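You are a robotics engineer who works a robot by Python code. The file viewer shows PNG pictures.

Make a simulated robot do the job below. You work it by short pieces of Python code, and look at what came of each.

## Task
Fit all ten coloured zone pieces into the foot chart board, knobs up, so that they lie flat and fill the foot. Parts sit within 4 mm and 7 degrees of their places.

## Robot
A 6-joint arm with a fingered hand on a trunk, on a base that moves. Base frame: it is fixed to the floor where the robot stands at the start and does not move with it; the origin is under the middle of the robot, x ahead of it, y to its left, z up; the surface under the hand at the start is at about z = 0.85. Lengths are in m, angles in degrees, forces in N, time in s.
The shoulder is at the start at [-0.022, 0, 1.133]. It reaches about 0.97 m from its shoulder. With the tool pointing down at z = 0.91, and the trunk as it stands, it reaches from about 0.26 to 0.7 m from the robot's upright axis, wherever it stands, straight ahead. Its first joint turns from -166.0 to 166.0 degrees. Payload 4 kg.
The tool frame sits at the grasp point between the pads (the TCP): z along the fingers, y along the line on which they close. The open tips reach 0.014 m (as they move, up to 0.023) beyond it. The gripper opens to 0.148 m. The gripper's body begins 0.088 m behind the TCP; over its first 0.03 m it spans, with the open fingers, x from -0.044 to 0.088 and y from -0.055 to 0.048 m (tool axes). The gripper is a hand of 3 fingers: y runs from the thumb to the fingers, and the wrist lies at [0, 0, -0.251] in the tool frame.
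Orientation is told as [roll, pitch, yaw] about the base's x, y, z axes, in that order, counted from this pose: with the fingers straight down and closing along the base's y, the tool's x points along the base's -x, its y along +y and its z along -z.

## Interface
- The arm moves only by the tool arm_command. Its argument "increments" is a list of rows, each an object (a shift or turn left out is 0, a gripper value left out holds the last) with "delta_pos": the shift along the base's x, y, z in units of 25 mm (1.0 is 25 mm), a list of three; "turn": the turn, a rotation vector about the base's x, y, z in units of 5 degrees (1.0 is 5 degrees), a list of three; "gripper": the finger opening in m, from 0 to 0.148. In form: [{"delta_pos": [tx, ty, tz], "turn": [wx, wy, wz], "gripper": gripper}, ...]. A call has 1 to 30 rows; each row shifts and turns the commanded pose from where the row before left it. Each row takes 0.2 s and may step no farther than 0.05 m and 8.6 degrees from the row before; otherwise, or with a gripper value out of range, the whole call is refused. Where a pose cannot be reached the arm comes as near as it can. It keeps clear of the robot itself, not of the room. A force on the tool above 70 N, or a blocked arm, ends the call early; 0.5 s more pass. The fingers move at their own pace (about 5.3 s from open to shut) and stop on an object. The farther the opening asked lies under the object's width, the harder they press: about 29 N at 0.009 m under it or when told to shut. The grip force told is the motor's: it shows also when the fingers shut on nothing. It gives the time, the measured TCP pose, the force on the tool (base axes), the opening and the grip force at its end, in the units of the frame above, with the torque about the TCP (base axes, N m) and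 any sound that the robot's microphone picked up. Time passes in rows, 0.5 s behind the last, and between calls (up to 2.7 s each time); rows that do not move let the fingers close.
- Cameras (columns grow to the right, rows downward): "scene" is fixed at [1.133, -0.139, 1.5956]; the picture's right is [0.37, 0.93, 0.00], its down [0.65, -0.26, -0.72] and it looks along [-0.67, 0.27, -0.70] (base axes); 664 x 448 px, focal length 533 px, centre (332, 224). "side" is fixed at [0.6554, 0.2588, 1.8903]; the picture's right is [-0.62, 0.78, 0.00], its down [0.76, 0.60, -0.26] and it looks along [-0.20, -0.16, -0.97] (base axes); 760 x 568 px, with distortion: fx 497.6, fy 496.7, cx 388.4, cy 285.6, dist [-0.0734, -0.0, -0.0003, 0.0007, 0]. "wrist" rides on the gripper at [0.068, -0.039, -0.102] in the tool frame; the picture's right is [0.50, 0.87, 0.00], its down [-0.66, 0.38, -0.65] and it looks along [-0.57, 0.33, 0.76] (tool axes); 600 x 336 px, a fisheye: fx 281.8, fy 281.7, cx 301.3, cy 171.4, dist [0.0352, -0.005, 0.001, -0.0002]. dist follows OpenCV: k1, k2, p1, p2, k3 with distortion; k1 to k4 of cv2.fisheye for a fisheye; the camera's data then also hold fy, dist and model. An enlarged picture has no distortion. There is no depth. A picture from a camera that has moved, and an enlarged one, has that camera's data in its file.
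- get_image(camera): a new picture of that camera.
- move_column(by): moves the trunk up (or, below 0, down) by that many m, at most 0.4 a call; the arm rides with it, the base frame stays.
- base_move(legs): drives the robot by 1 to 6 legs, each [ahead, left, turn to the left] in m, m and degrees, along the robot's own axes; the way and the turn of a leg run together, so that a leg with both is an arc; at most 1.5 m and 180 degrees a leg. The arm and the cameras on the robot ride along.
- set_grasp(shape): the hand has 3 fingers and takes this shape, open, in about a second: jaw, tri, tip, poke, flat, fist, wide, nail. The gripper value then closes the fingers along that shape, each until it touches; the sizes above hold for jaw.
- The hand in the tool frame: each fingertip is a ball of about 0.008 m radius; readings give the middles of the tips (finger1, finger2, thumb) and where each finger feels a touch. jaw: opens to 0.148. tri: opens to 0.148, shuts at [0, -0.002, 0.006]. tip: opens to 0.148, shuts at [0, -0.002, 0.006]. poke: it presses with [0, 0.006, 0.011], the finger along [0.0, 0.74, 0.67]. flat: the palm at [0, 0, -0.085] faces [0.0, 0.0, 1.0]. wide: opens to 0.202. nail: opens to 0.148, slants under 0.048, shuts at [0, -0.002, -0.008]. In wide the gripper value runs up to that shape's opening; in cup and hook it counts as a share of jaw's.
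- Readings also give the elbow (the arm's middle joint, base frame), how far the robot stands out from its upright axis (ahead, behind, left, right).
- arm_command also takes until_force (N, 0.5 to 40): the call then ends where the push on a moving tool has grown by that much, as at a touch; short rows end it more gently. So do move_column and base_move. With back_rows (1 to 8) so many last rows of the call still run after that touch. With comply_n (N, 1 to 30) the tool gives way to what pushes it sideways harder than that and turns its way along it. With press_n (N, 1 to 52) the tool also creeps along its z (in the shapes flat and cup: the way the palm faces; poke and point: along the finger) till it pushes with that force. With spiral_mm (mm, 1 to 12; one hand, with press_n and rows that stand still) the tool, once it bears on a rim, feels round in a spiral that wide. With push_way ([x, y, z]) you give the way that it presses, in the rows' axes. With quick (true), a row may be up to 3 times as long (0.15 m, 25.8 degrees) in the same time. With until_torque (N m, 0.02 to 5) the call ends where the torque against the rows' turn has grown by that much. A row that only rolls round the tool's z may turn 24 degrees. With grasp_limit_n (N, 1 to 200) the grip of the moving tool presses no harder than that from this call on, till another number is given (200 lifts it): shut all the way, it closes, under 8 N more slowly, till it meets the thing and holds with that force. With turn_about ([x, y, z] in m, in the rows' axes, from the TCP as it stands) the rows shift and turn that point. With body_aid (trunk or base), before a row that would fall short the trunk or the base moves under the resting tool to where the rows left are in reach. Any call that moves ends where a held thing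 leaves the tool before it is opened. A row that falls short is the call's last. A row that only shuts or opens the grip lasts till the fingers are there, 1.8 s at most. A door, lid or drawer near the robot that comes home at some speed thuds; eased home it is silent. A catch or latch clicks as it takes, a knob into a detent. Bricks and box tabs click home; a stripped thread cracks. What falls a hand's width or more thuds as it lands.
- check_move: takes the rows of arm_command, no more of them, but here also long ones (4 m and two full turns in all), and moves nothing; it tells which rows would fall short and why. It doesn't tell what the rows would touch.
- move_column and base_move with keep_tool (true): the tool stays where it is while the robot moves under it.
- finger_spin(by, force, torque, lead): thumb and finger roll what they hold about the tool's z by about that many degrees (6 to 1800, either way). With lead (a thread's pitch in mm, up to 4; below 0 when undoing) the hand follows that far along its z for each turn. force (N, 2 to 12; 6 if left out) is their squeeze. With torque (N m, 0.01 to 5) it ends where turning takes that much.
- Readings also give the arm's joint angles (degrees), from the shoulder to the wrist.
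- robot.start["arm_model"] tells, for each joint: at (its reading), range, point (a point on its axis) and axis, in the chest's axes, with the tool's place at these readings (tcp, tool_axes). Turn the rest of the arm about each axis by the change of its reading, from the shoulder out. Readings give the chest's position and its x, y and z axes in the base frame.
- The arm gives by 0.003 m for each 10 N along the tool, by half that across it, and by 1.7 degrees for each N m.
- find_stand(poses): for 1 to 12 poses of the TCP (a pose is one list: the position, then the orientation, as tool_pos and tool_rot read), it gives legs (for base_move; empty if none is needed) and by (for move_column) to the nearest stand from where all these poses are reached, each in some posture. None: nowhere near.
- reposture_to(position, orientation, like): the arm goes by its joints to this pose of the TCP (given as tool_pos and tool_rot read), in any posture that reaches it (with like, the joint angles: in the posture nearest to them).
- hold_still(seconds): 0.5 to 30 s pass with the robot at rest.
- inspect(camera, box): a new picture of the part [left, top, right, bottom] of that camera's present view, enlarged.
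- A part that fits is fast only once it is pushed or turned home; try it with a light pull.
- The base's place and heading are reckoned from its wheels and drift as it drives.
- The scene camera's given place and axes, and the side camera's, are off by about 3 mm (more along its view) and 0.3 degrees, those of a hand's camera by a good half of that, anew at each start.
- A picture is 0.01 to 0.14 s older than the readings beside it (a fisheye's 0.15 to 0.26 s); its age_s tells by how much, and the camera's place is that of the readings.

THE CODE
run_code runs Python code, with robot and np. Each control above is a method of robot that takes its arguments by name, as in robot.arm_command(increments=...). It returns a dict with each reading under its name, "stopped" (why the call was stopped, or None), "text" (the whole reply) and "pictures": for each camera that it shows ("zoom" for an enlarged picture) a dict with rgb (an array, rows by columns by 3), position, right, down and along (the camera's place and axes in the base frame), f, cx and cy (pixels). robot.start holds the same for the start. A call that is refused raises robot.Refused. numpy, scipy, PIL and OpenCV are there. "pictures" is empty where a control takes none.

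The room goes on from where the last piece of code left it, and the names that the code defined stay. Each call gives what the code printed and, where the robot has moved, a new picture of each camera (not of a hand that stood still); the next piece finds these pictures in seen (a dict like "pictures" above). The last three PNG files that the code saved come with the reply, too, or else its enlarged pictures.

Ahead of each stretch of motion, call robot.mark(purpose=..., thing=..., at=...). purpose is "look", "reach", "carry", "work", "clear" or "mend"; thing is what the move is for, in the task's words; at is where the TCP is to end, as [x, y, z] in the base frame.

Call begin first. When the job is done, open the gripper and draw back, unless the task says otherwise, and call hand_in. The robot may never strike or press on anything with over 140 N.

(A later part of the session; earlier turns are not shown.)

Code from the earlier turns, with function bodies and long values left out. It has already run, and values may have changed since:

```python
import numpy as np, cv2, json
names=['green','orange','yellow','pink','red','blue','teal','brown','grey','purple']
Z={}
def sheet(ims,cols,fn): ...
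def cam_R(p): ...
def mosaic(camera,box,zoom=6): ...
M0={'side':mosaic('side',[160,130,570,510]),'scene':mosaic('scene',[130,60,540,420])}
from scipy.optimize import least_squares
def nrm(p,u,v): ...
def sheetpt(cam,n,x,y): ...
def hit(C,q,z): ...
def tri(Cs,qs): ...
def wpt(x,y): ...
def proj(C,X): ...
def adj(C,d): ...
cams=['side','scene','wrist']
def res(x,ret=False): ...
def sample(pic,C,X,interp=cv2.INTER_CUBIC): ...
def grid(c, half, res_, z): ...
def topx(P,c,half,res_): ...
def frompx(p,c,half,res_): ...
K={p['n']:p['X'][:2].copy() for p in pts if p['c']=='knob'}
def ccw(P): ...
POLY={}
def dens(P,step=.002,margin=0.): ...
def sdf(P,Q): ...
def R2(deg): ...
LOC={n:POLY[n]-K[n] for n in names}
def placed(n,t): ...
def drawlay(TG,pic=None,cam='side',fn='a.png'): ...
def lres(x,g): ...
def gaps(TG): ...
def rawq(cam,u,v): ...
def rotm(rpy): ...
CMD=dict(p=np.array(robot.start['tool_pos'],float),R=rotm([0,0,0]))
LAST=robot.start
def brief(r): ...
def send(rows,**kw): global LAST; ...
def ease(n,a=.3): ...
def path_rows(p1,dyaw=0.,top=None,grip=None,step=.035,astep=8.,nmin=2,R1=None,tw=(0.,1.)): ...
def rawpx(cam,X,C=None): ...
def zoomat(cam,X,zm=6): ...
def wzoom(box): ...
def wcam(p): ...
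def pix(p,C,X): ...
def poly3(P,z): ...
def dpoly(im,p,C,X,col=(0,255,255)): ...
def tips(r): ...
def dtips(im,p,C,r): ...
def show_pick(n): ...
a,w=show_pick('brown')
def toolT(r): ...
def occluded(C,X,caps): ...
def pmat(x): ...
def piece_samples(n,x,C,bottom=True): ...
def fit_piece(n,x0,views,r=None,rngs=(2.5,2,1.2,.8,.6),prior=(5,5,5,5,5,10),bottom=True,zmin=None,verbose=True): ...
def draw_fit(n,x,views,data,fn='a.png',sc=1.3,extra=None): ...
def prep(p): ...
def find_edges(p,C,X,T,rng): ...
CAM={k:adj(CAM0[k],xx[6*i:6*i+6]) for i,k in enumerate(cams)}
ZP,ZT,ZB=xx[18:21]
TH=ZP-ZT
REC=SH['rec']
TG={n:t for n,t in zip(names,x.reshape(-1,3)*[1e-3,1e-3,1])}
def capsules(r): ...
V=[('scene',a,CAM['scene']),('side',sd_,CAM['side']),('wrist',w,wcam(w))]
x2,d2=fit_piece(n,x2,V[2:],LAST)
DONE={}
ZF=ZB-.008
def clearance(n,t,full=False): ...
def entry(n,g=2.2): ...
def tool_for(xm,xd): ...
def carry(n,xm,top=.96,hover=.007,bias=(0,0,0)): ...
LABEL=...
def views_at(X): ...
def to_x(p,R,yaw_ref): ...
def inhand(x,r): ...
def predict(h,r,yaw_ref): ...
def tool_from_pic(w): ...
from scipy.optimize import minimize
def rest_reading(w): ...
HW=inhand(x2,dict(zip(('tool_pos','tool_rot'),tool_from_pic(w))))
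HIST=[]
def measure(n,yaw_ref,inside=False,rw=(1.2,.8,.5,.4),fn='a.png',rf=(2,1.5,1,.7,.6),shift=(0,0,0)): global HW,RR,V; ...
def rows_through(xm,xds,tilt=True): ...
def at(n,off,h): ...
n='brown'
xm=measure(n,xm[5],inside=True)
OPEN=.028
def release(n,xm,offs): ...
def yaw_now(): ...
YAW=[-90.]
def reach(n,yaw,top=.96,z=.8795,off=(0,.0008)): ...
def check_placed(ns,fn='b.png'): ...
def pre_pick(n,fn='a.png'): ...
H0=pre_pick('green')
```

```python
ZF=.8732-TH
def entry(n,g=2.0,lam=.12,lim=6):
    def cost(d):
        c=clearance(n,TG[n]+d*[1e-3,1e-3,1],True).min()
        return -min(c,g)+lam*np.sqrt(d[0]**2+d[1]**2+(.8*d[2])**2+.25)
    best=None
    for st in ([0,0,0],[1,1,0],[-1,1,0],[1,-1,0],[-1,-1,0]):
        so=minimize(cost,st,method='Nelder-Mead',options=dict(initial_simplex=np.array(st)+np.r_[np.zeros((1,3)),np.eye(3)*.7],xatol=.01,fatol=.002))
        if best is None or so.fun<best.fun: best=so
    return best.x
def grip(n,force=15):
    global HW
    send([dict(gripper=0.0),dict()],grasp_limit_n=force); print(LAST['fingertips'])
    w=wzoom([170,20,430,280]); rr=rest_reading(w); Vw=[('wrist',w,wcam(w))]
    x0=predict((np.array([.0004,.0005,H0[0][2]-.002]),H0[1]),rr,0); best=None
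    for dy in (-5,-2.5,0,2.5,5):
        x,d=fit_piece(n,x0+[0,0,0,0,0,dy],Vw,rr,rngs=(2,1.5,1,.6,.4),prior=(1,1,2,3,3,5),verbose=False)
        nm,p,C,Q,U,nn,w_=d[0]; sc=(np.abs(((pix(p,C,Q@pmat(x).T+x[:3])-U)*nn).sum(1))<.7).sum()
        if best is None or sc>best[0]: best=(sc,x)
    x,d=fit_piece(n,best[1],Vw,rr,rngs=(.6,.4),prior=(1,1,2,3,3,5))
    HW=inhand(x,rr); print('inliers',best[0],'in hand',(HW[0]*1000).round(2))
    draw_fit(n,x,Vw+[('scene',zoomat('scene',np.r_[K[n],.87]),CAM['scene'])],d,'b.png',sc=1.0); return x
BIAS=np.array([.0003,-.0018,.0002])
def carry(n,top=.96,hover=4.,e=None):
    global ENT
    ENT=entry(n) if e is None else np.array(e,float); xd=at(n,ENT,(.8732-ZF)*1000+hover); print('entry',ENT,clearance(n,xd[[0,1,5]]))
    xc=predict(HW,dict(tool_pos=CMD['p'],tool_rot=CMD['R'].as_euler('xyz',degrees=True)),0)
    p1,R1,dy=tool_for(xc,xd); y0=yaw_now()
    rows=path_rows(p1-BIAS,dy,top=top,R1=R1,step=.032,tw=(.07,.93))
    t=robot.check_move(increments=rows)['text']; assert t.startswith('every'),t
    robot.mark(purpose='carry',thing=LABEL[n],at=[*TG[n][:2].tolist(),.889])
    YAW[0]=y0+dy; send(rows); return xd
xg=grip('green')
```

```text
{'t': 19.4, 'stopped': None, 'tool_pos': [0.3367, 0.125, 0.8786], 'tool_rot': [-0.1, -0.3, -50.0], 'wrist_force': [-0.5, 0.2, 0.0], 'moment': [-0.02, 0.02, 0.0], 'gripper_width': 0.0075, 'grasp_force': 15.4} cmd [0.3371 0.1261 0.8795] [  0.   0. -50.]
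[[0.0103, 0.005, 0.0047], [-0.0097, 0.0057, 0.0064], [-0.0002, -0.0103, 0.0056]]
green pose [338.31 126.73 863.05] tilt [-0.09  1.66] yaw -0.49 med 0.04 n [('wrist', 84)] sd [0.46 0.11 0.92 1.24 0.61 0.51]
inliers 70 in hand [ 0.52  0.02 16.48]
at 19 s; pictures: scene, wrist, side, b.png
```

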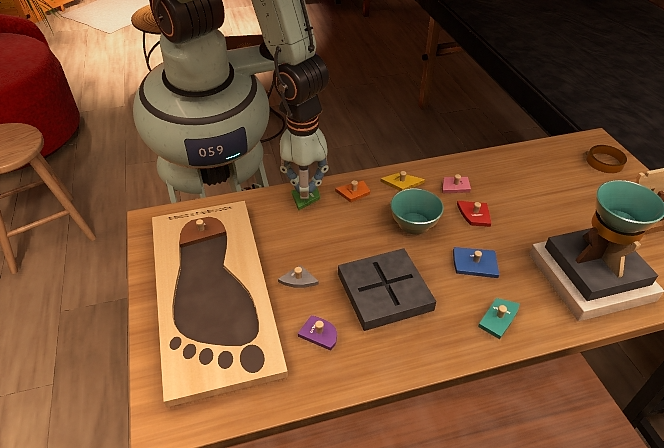

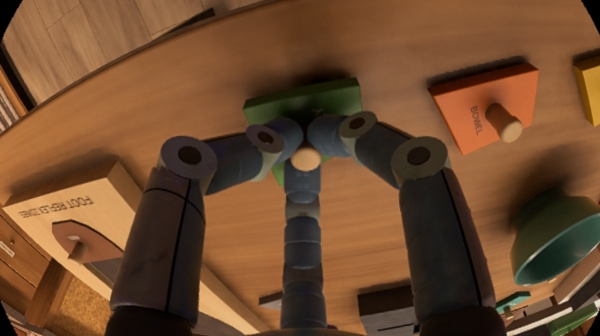

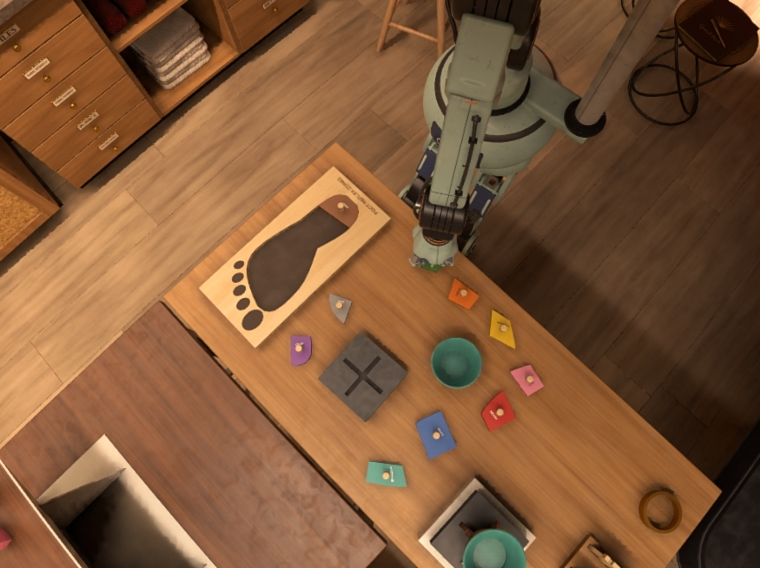

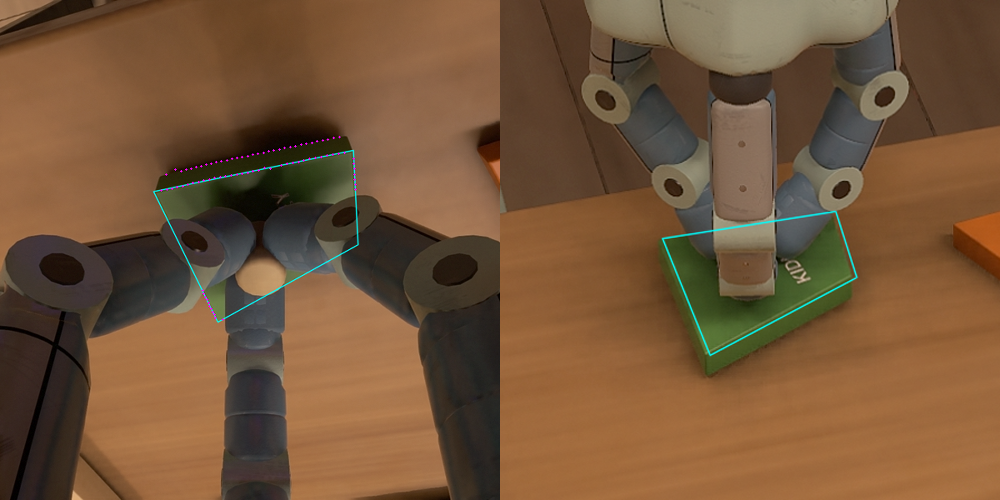

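```python
def measure(n,yaw_ref,inside=False,rw=(1.2,.8,.5,.4),fn='a.png',rf=(1.5,1,.7,.6)):
    global HW,V,RR
    V=views_at(np.array(LAST['tool_pos'])-[0,0,.015]); RR=rest_reading(V[2][1])
    xp=predict(HW,RR,yaw_ref); zmin=ZB+.0005 if inside else None
    xw,dw=fit_piece(n,xp,V[2:],RR,rngs=rw,zmin=zmin,prior=(1,1,1,1,1,3))
    HW=inhand(xw,RR)
    xc=predict(HW,dict(tool_pos=CMD['p'],tool_rot=CMD['R'].as_euler('xyz',degrees=True)),yaw_ref)
    best=None
    for x0 in [xc+np.r_[BIAS,0,0,0]+np.r_[dx,dy,0,0,0,0]/1000 for dx,dy in((0,0),(1,0),(-1,0),(0,1),(0,-1))]:
        x,d=fit_piece(n,x0,V[:2],RR,rngs=rf,prior=(1,1,.7,.5,.5,.7),zmin=zmin,verbose=False)
        sc=sum((np.abs(((pix(p,C,Q@pmat(x).T+x[:3])-U)*nn).sum(1))<.4).sum() for nm,p,C,Q,U,nn,w_ in d)
        if best is None or sc>best[0]: best=(sc,x)
    xf,df=fit_piece(n,best[1],V[:2],RR,rngs=(.6,),prior=(1,1,.7,.5,.5,.7),zmin=zmin)
    sc=np.array([1000,1000,1000,1,1,1])
    print('inl',best[0],'in hand',(HW[0]*1000).round(2),'moved in hand',((xw-xp)*sc).round(2),'seen-cmd',((xf-xc)*sc).round(2))
    HIST.append((n,CMD['p'].copy(),CMD['R'].as_euler('xyz',degrees=True),(xf-xc)*sc))
    Cw=V[2][2]; dR=pmat(xf)@pmat(xw).T; V[2]=('wrist',V[2][1],(xf[:3]+dR@(Cw[0]-xw[:3]),Cw[1]@dR.T))
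    draw_fit(n,xf,V,df+dw,fn,sc=1.0,extra=[poly3(REC,ZB)])
    if xf[1]<-.04: t=xf[[0,1,5]]; print('off target',((t-TG[n])*[1000,1000,1]).round(2),clearance(n,t),'over floor',round((xf[2]-TH-ZF)*1000,2))
    return xf
n='green'; xd=carry(n,top=.955); xm=measure(n,xd[5])
```

```text
entry [0.3634 1.0532 0.1473] {'wall': 2.0}
{'t': 23.3, 'stopped': None, 'tool_pos': [0.48, -0.1398, 0.9034], 'tool_rot': [1.4, -1.4, 28.3], 'wrist_force': [0.1, -0.1, 0.7], 'moment': [-0.02, 0.01, 0.01], 'gripper_width': 0.0078, 'grasp_force': 15.3} cmd [ 0.4792 -0.1393  0.9031] [ 1.43 -1.39 28.14]
green pose [ 479.06 -137.93  886.43] tilt [ 2.06 -0.27] yaw 78.22 med 0.03 n [('wrist', 88)] sd [0.13 0.28 0.58 0.83 0.76 0.38]
green pose [ 477.97 -137.83  886.59] tilt [1.36 0.15] yaw 78.35 med 0.07 n [('scene', 97), ('side', 42)] sd [0.15 0.09 0.19 0.33 0.28 0.22]
inl 86 in hand [ 0.19  0.23 16.71] moved in hand [ 0.19  0.35 -0.21  1.78 -0.14  0.32] seen-cmd [-1.1   0.79  0.2  -0.42  0.29  0.27]
off target [-0.84  3.99  0.74] {'wall': 4.07} over floor 13.39
at 23 s; pictures: scene, wrist, side, a.png
```

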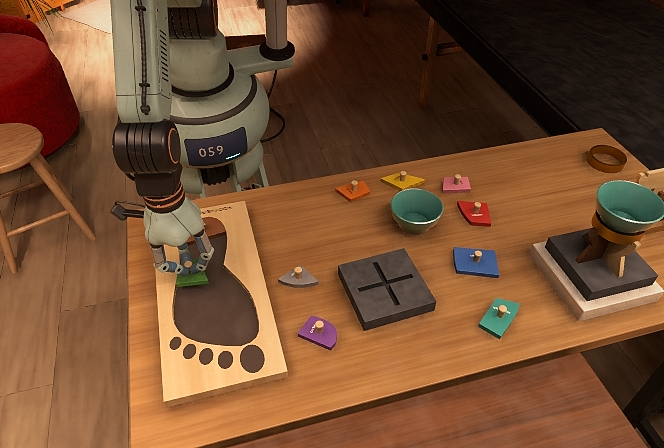

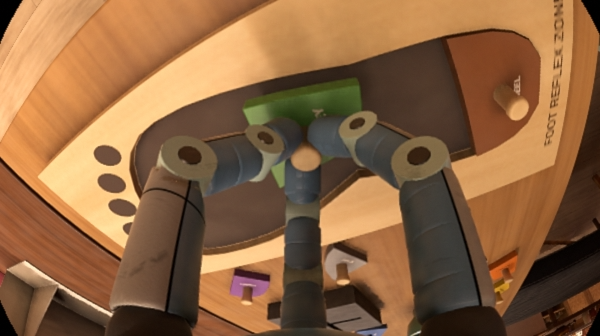

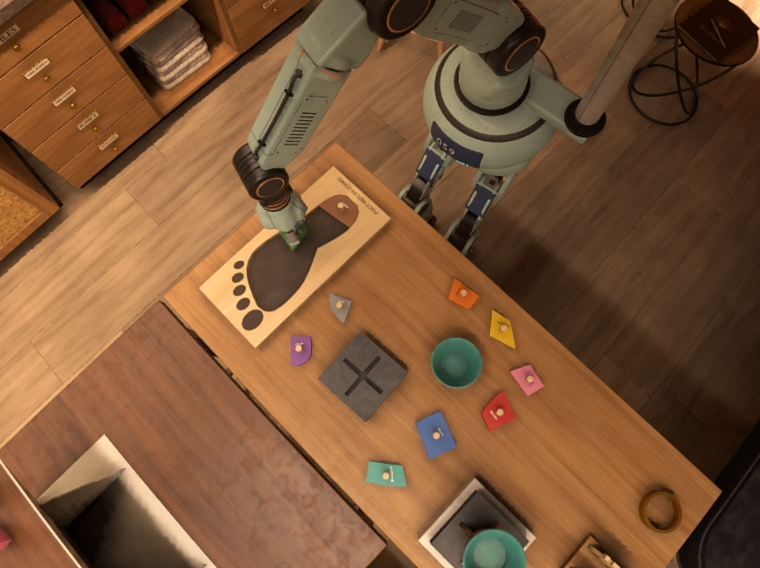

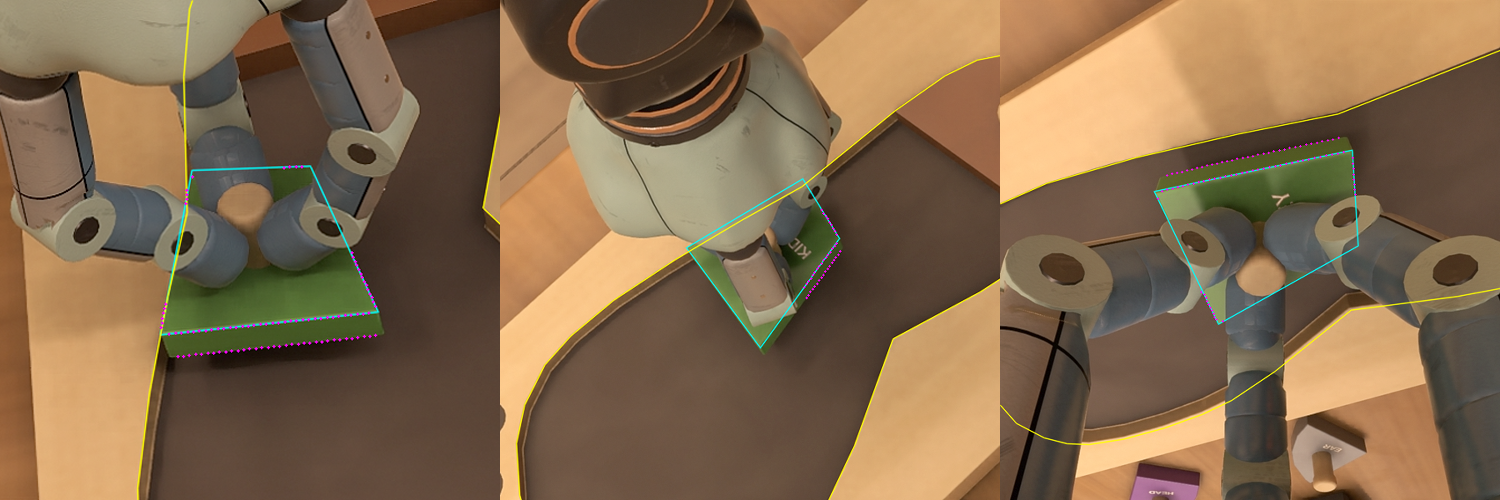

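```python
def lower(n,xm,fin=(0,0,0),e=None,h=1.0):
    e=np.array(ENT if e is None else e,float); fin=np.array(fin,float); h0=(xm[2]-TH-ZF)*1000
    wp=[(e,max(11,h0-2.5) if h0>11 else h0-.3),(e,7),(e*.6+fin*.4,3.5),(e*.15+fin*.85,h+.7),(fin,h)]
    return send(rows_through(xm,[at(n,o,h_) for o,h_ in wp]),until_force=6)
lower(n,xm,fin=(0,-.15,0),e=(-.2,2.5,.3)); xm=measure(n,xm[5],inside=True)
```

```text
{'t': 24.6, 'stopped': None, 'tool_pos': [0.4797, -0.1439, 0.8891], 'tool_rot': [0.2, -0.9, 27.5], 'wrist_force': [0.3, 0.6, -1.2], 'moment': [-0.01, -0.01, 0.0], 'gripper_width': 0.0079, 'grasp_force': 15.1} cmd [ 0.48   -0.1431  0.8907] [ 0.16 -0.88 27.43]
green pose [ 479.16 -142.78  873.34] tilt [ 0.19 -0.43] yaw 76.39 med 0.037 n [('wrist', 53)] sd [0.13 0.27 0.48 0.86 0.69 0.32]
green pose [ 478.79 -141.93  874.29] tilt [-1.2  -0.11] yaw 77.15 med 0.041 n [('scene', 63), ('side', 25)] sd [0.15 0.09 0.19 0.34 0.24 0.25]
inl 75 in hand [ 0.14  0.34 16.64] moved in hand [-0.    0.12  0.07 -0.38 -0.08 -1.04] seen-cmd [-1.11  0.73  0.2  -1.23  0.27  0.83]
off target [-0.03 -0.11 -0.47] {'wall': 0.5} over floor 1.09
at 25 s; pictures: scene, wrist, side, a.png
```

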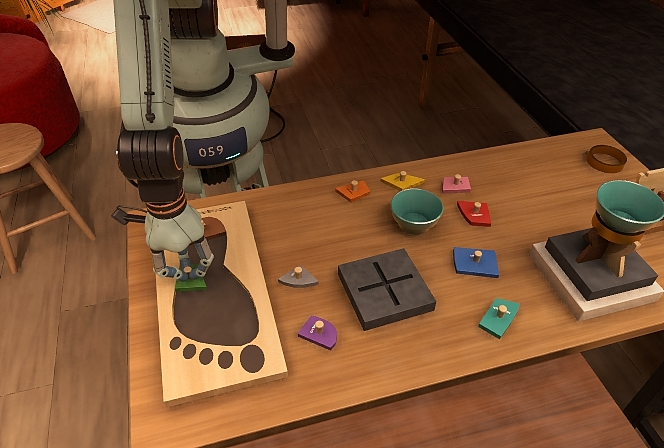

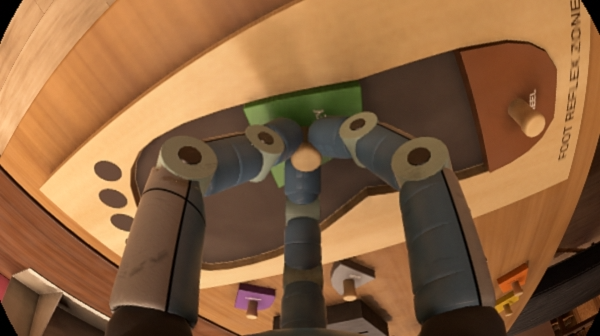

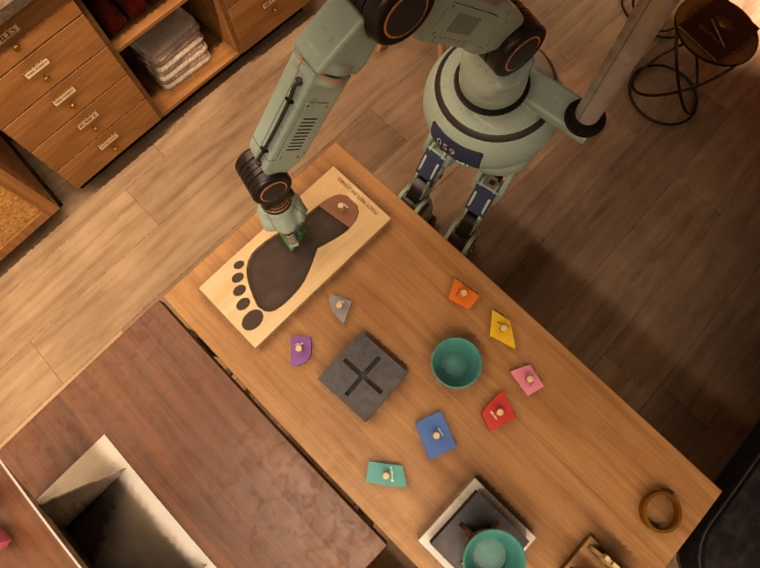

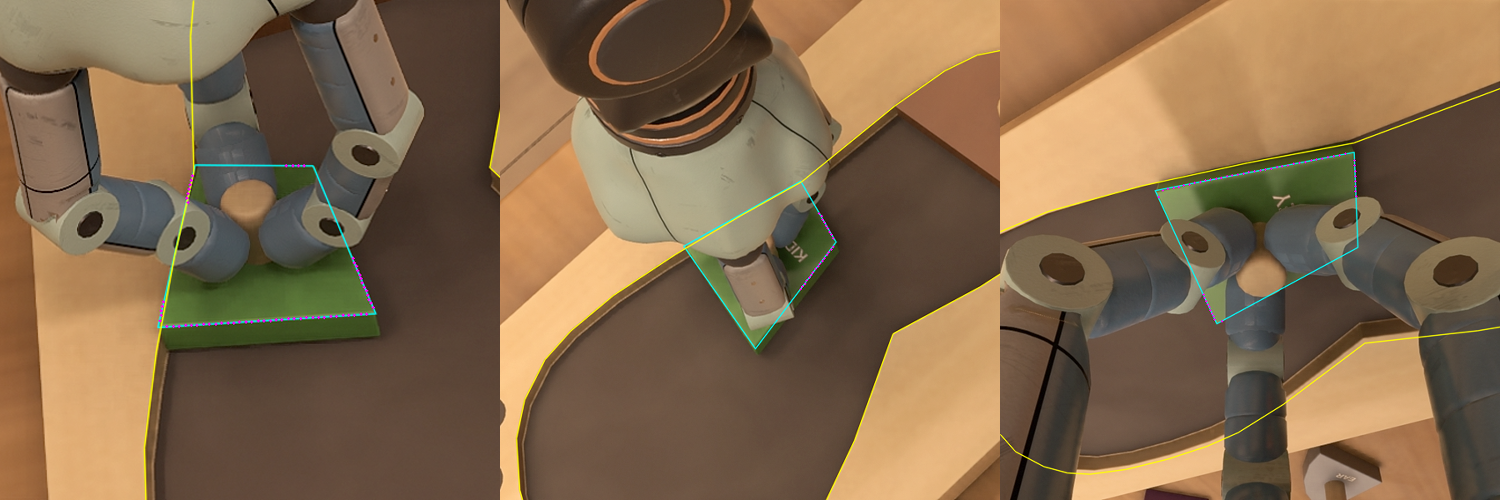

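```python
release('green',xm,[])
reach('orange',18,off=(0,.0005))
check_placed(['green']); H0=pre_pick('orange')
```

```text
{'t': 26.3, 'stopped': None, 'tool_pos': [0.4803, -0.1433, 0.9168], 'tool_rot': [0.1, -0.9, 27.5], 'wrist_force': [-1.2, 0.0, -0.2], 'moment': [0.04, 0.04, -0.01], 'gripper_width': 0.0284, 'grasp_force': 0.0} cmd [ 0.48   -0.1431  0.9182] [ 0.16 -0.88 27.43]
{'t': 30.6, 'stopped': None, 'tool_pos': [0.3556, 0.2294, 0.8783], 'tool_rot': [0.0, 0.0, 18.2], 'wrist_force': [-0.6, 1.0, -0.5], 'moment': [-0.03, -0.01, -0.03], 'gripper_width': 0.0283, 'grasp_force': 0.2} cmd [0.356  0.2281 0.8795] [ 0.  0. 18.]
green pose [ 478.49 -142.23  872.93] tilt [-0.81  0.35] yaw 77.33 med 0.089 n [('scene', 121), ('side', 87)] sd [0.12 0.07 0.15 0.3  0.15 0.16]
   off [-0.33 -0.41 -0.29] {'wall': 0.2} top over board 1.88
orange pose [363.93 237.99 843.99] tilt [0.   0.02] yaw 1.2 med 0.075 n [('wrist', 32)] sd [0.55 0.87 1.16 0.3  0.3  0.63]
knob foot in tool frame [-11.52   6.6   34.78]
at 31 s; pictures: scene, wrist, side, b.png, a.png
```

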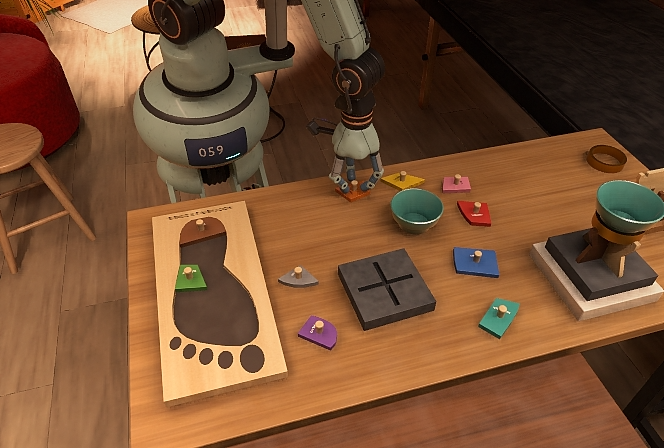

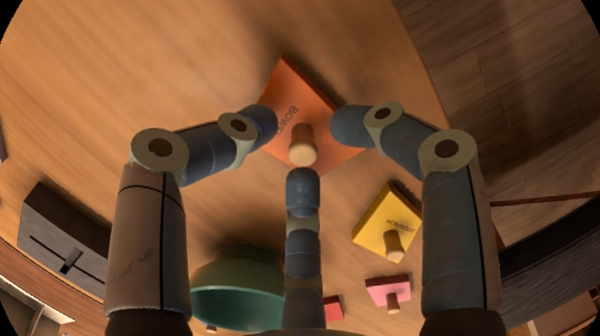

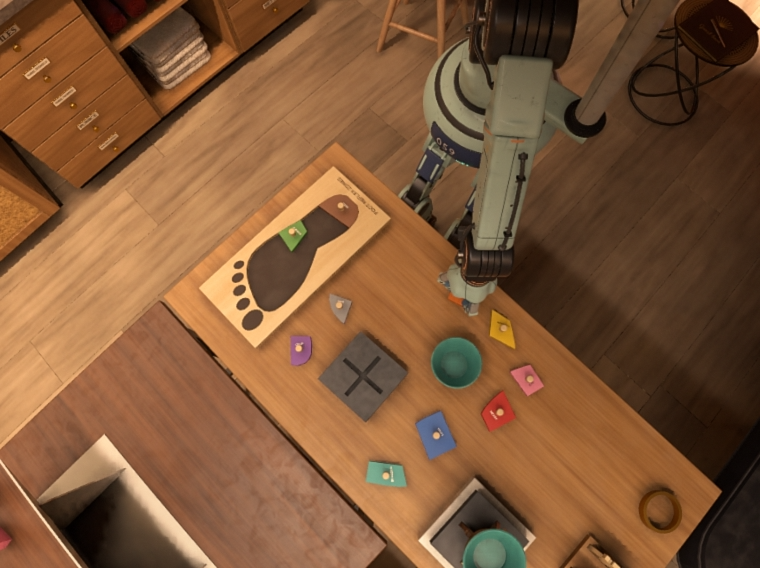

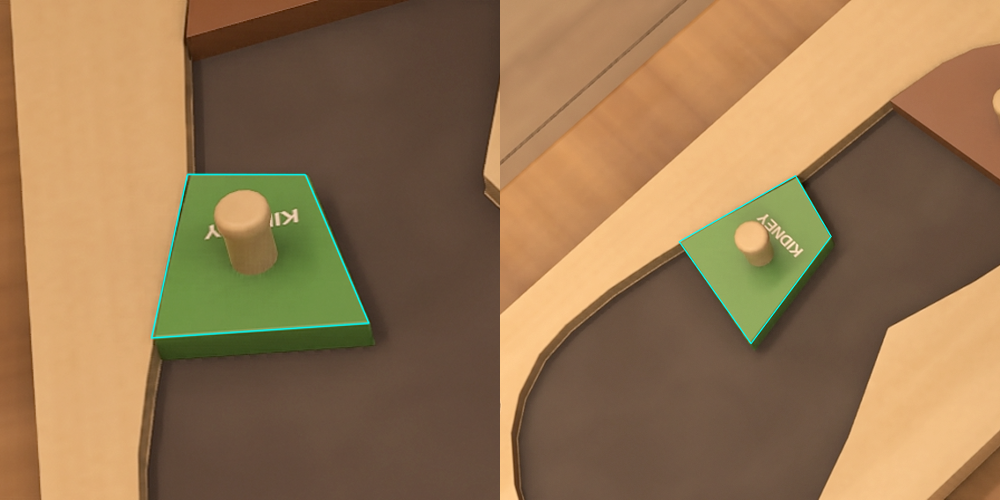

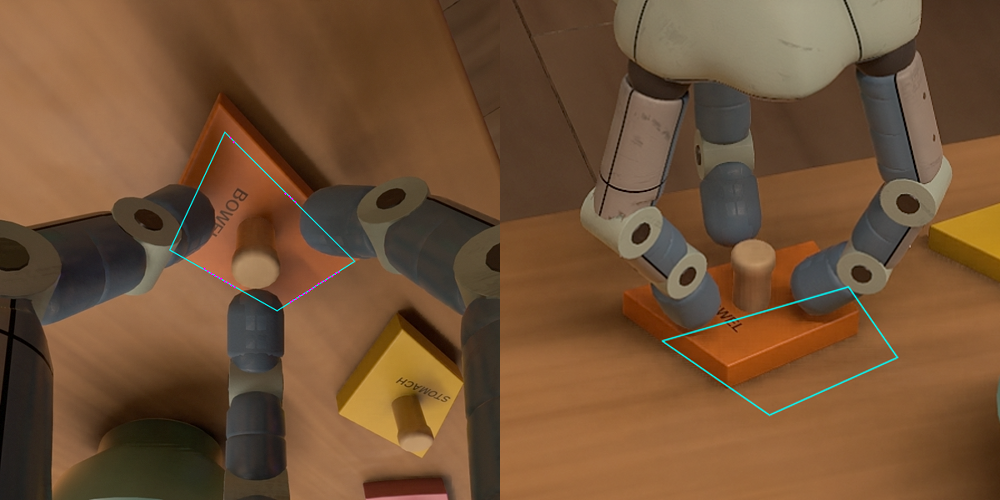

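```python
def fit_piece(n,x0,views,r=None,rngs=(2.5,2,1.2,.8,.6),prior=(5,5,5,5,5,10),bottom=True,zmin=None,verbose=True):
    x0=np.array(x0,float); x=x0.copy(); S=np.array([1e-3]*3+[1]*3)
    fc,bc=capsules(r) if r else ([],[])
    for rng in rngs:
        data=[]
        for nm,p,C in views:
            Q,T,wt=piece_samples(n,x,C,bottom); R=pmat(x); X=Q@R.T+x[:3]
            vis=~occluded(C,X,fc+([] if nm=='wrist' else bc)+[(x[:3],x[:3]+R@[0,0,.017],.0085)]+[(np.r_[t[:2],.875],np.r_[t[:2],.89],.0085) for m,t in DONE.items() if m!=n])
            if zmin is not None: vis&=X[:,2]>zmin
            if vis.sum()<2: continue
            U,nn,ok,sc=find_edges(p,C,X[vis],T[vis]@R.T,rng)
            data.append((nm,p,C,Q[vis][ok],U[ok],nn[ok],wt[vis][ok]/sc[ok]))
        fs=max(.12,rng/5)
        def f(d):
            y=x0+d*S; R=pmat(y)
            e=np.concatenate([((pix(p,C,Q@R.T+y[:3])-U)*nn).sum(1)*w_ for nm,p,C,Q,U,nn,w_ in data]+[np.zeros(1)])
            return np.r_[np.sign(e)*fs*np.sqrt(np.log1p((e/fs)**2)),max(.3,rng/2)*d/np.array(prior)]
        so=least_squares(f,(x-x0)/S); x=x0+so.x*S
    sd=np.sqrt(np.diag(np.linalg.inv(so.jac.T@so.jac)))*.3
    if verbose: print(n,'pose',(x[:3]*1000).round(2),'tilt',x[3:5].round(2),'yaw',round(x[5],2),'med',round(float(np.median(np.abs(so.fun))),3),'n',[(d[0],len(d[3])) for d in data],'sd',sd.round(2))
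    return x,data
def inl(x,d,th=.6): return int(sum((np.abs(((pix(p,C,Q@pmat(x).T+x[:3])-U)*nn).sum(1))<th).sum() for nm,p,C,Q,U,nn,w_ in d))
def pre_pick(n,fn='a.png'):
    w=wzoom([170,20,430,280]); rr=rest_reading(w); a=zoomat('scene',np.r_[K[n],.88])
    Vw=[('wrist',w,wcam(w))]; c=[]
    for dx in(-1.5,0,1.5):
        for dy in(-1.5,0,1.5):
            x,d=fit_piece(n,np.r_[K[n]+DRIFT+[dx/1000,dy/1000],ZP,0,0,0],Vw,rr,rngs=(1.5,1,.6,.4),prior=(2,2,.6,.2,.2,.5),verbose=False); c.append((inl(x,d),x,d))
    k,x,d=max(c,key=lambda t:t[0])
    h=inhand(x,rr); print('inl',k,x,'knob foot in tool frame',(h[0]*1000).round(2))
    draw_fit(n,x,Vw+[('scene',a,CAM['scene'])],d,fn,sc=1.0); return h
def check_placed(ns,fn='b.png'):
    for n in ns:
        t=DONE.get(n,TG[n]); x0=np.r_[t[:2],ZF+TH,0,0,t[2]]
        Vw=[(c,zoomat(c,x0[:3]),CAM[c]) for c in('scene','side')]
        x,d=fit_piece(n,x0,Vw,LAST,rngs=(1.2,.8,.6,.6),prior=(2,2,1,1,1,3),bottom=False); top=x[2]
        x0[[0,1,5]]=x[[0,1,5]]
        x,d=fit_piece(n,x0,Vw,LAST,rngs=(.6,.6),prior=(2,2,.02,.02,.02,3),bottom=False,verbose=False)
        DONE[n]=x[[0,1,5]]; print('   off',((DONE[n]-TG[n])*[1000,1000,1]).round(2),clearance(n,DONE[n]),'top over board',round((top-ZB)*1000,2))
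    draw_fit(n,x,Vw,[],fn,sc=1.0)
DRIFT=np.zeros(2)
check_placed(['green'],fn='a.png')
H0=pre_pick('orange')
assert np.linalg.norm(H0[0][:2])<.002
xg=grip('orange')
```

```text
green pose [ 478.43 -142.3   872.87] tilt [-0.71  0.34] yaw 77.26 med 0.076 n [('scene', 121), ('side', 87)] sd [0.1  0.05 0.12 0.24 0.14 0.13]
   off [-0.28 -0.42 -0.16] {'wall': 0.26} top over board 1.82
inl 63 [ 0.3556  0.2255  0.8609 -0.0036  0.0179  0.0212] knob foot in tool frame [ 0.3  -2.61 17.9 ]
Traceback (most recent call last):
  File "code26", line 45, in <module>
    assert np.linalg.norm(H0[0][:2])<.002
           ^^^^^^^^^^^^^^^^^^^^^^^^^^^^^^
AssertionError
at 31 s; pictures: a.png
```

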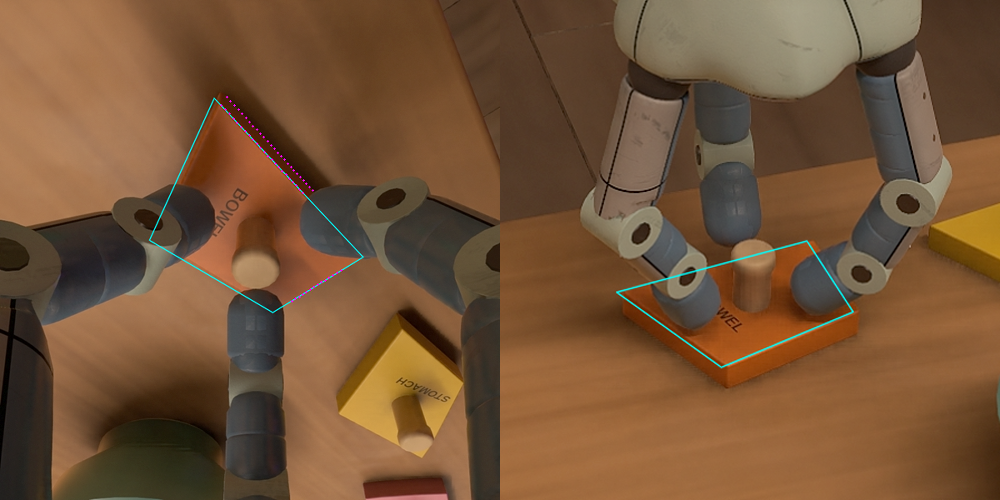

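```python
KN=np.array([.0050,.0019,.0183])
def knob_samples(x,C,kn=None):
    Rm,rm,hc=KN if kn is None else kn; R=pmat(x)
    v=R.T@(C[0]-x[:3])-[0,0,hc]; v/=np.linalg.norm(v); a0=np.arctan2(-v[1],-v[0])
    ph=a0+np.radians(np.linspace(-85,85,21)); er=np.c_[np.cos(ph),np.sin(ph),0*ph]
    al=np.arctan2(-(er@v),v[2]); nrm_=er*np.cos(al)[:,None]+np.outer(np.sin(al),[0,0,1])
    return er*Rm+[0,0,hc]+rm*nrm_,np.c_[-np.sin(ph),np.cos(ph),0*ph]
y=np.r_[KN,np.zeros(20)]
for rng in (1.2,.8,.6):
    ob=[]
    for i,m in enumerate(names):
        for c in cams:
            p=M0[c] if c!='wrist' else Z.get(('wrist',m))
            if p is None: continue
            x_=np.r_[K[m]+y[3+2*i:5+2*i],ZP,0,0,0]; Q,T=knob_samples(x_,CAM[c],y[:3]); ob.append((i,m,c,p,*find_edges(p,CAM[c],Q+x_[:3],T,rng)))
    def f(y):
        o=[]
        for i,m,c,p,U,nn,ok,sc in ob:
            x_=np.r_[K[m]+y[3+2*i:5+2*i],ZP,0,0,0]; Q,T=knob_samples(x_,CAM[c],y[:3]); o.append((((pix(p,CAM[c],Q+x_[:3])-U)*nn).sum(1)/sc)[ok])
        return np.concatenate(o)
    so=least_squares(f,y,x_scale=1e-3,loss='cauchy',f_scale=.15); y=so.x
print(y*1000,np.median(np.abs(so.fun)))
KN=y[:3]; KOFF={m:y[3+2*i:5+2*i] for i,m in enumerate(names)}
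def fit_piece(n,x0,views,r=None,rngs=(2.5,2,1.2,.8,.6),prior=(5,5,5,5,5,10),bottom=True,zmin=None,verbose=True):
    x0=np.array(x0,float); x=x0.copy(); S=np.array([1e-3]*3+[1]*3)
    fc,bc=capsules(r) if r else ([],[])
    for rng in rngs:
        data=[]
        for nm,p,C in views:
            Q,T,wt=piece_samples(n,x,C,bottom); R=pmat(x); X=Q@R.T+x[:3]
            oc=([] if nm=='wrist' else bc)+[(np.r_[t[:2],.875],np.r_[t[:2],.89],.0085) for m,t in DONE.items() if m!=n]
            vis=~occluded(C,X,fc+oc+[(x[:3],x[:3]+R@[0,0,.017],.0085)])
            if zmin is not None: vis&=X[:,2]>zmin
            Qk,Tk=knob_samples(x,C); Qk=Qk+np.r_[KOFF[n],0]; vk=~occluded(C,Qk@R.T+x[:3],[(a_,b_,rad-.002) for a_,b_,rad in fc]+oc)
            Q=np.r_[Q[vis],Qk[vk]]; T=np.r_[T[vis],Tk[vk]]; wt=np.r_[wt[vis],np.ones(vk.sum())]
            if len(Q)<2: continue
            U,nn,ok,sc=find_edges(p,C,Q@R.T+x[:3],T@R.T,rng)
            data.append((nm,p,C,Q[ok],U[ok],nn[ok],wt[ok]/sc[ok]))
        fs=max(.12,rng/5)
        def f(d):
            y=x0+d*S; R=pmat(y)
            e=np.concatenate([((pix(p,C,Q@R.T+y[:3])-U)*nn).sum(1)*w_ for nm,p,C,Q,U,nn,w_ in data]+[np.zeros(1)])
            return np.r_[np.sign(e)*fs*np.sqrt(np.log1p((e/fs)**2)),max(.3,rng/2)*d/np.array(prior)]
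        so=least_squares(f,(x-x0)/S); x=x0+so.x*S
    sd=np.sqrt(np.diag(np.linalg.inv(so.jac.T@so.jac)))*.3
    if verbose: print(n,'pose',(x[:3]*1000).round(2),'tilt',x[3:5].round(2),'yaw',round(x[5],2),'med',round(float(np.median(np.abs(so.fun))),3),'n',[(d[0],len(d[3])) for d in data],'sd',sd.round(2))
    return x,data
H0=pre_pick('orange'); check_placed(['brown','green'])
```

```text
[ 5.04    1.6111 18.6586  0.0208  0.0262  0.2066  0.1893  0.357  -0.1758  0.5958  0.0184  0.0939  0.2287  0.1376  0.1128  0.0022 -0.2375  0.0926  0.112
 -0.3096 -0.5862 -0.1613 -0.1716] 0.04577741061759523
inl 67 [ 0.3556  0.2257  0.8608 -0.0212  0.0043  0.0783] knob foot in tool frame [ 0.26 -2.49 17.98]
brown pose [367.16 -97.74 873.26] tilt [-0.24  0.21] yaw -72.12 med 0.042 n [('scene', 162), ('side', 146)] sd [0.06 0.05 0.07 0.14 0.1  0.11]
   off [-0.33  0.17  0.24] {'wall': 0.26} top over board 2.21
green pose [ 478.49 -142.29  872.95] tilt [-0.71  0.34] yaw 77.27 med 0.07 n [('scene', 142), ('side', 108)] sd [0.08 0.04 0.11 0.18 0.13 0.13]
   off [-0.09 -0.2  -0.68] {'wall': 0.29} top over board 1.9
at 31 s; pictures: a.png, b.png
```

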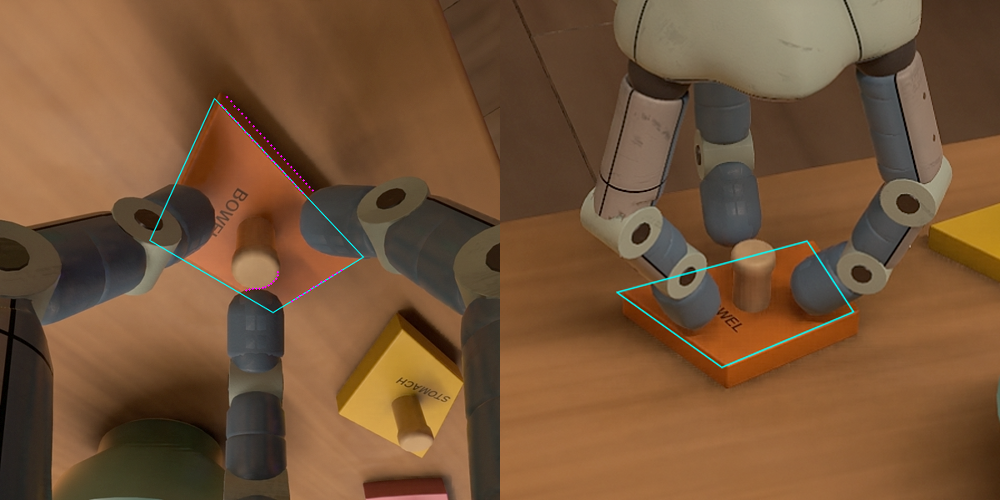

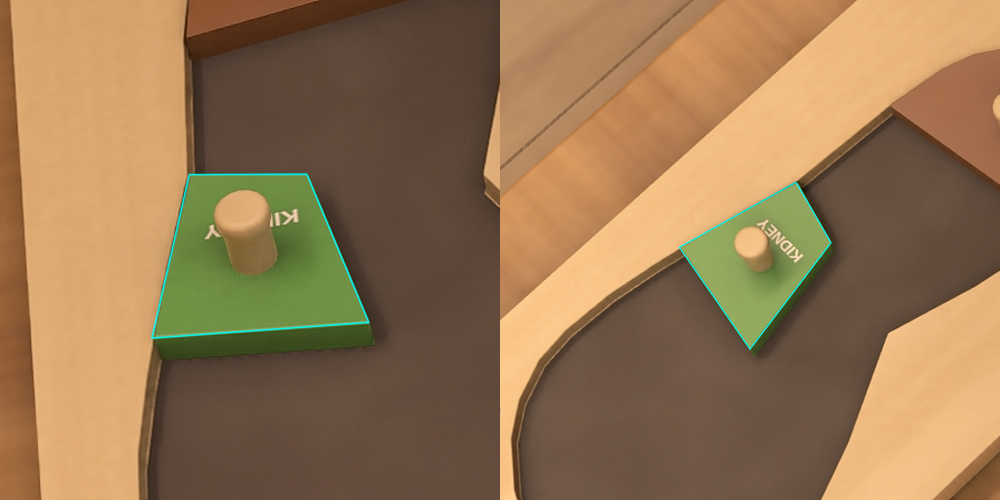

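```python
w=wzoom([225,45,385,205]); rr=rest_reading(w); x=predict(H0,rr,0); C=wcam(w)
im=np.clip(w['rgb']*1.5,0,255).astype(np.uint8); im2=im.copy()
for dz in(0,-TH): dpoly(im2,w,C,poly3(LOC['orange'],dz)@pmat(x).T+x[:3])
sheet([im,im2],2,'a.png')
ims=[]
for m in ('green','orange','pink','grey'):
    for c in cams:
        p=M0[c] if c!='wrist' else Z['wrist',m]
        im=sample(p,CAM[c],grid(K[m],(.035,.042),.00014,ZP)).copy()
        for v in topx(dens(POLY[m],.004)[0],K[m],(.035,.042),.00014): cv2.circle(im,tuple(np.round(v*16).astype(int).tolist()),20,(0,255,255),-1,cv2.LINE_AA,4)
        ims.append(im)
sheet(ims,3,'b.png')
```

```text
at 31 s; pictures: a.png, b.png
```

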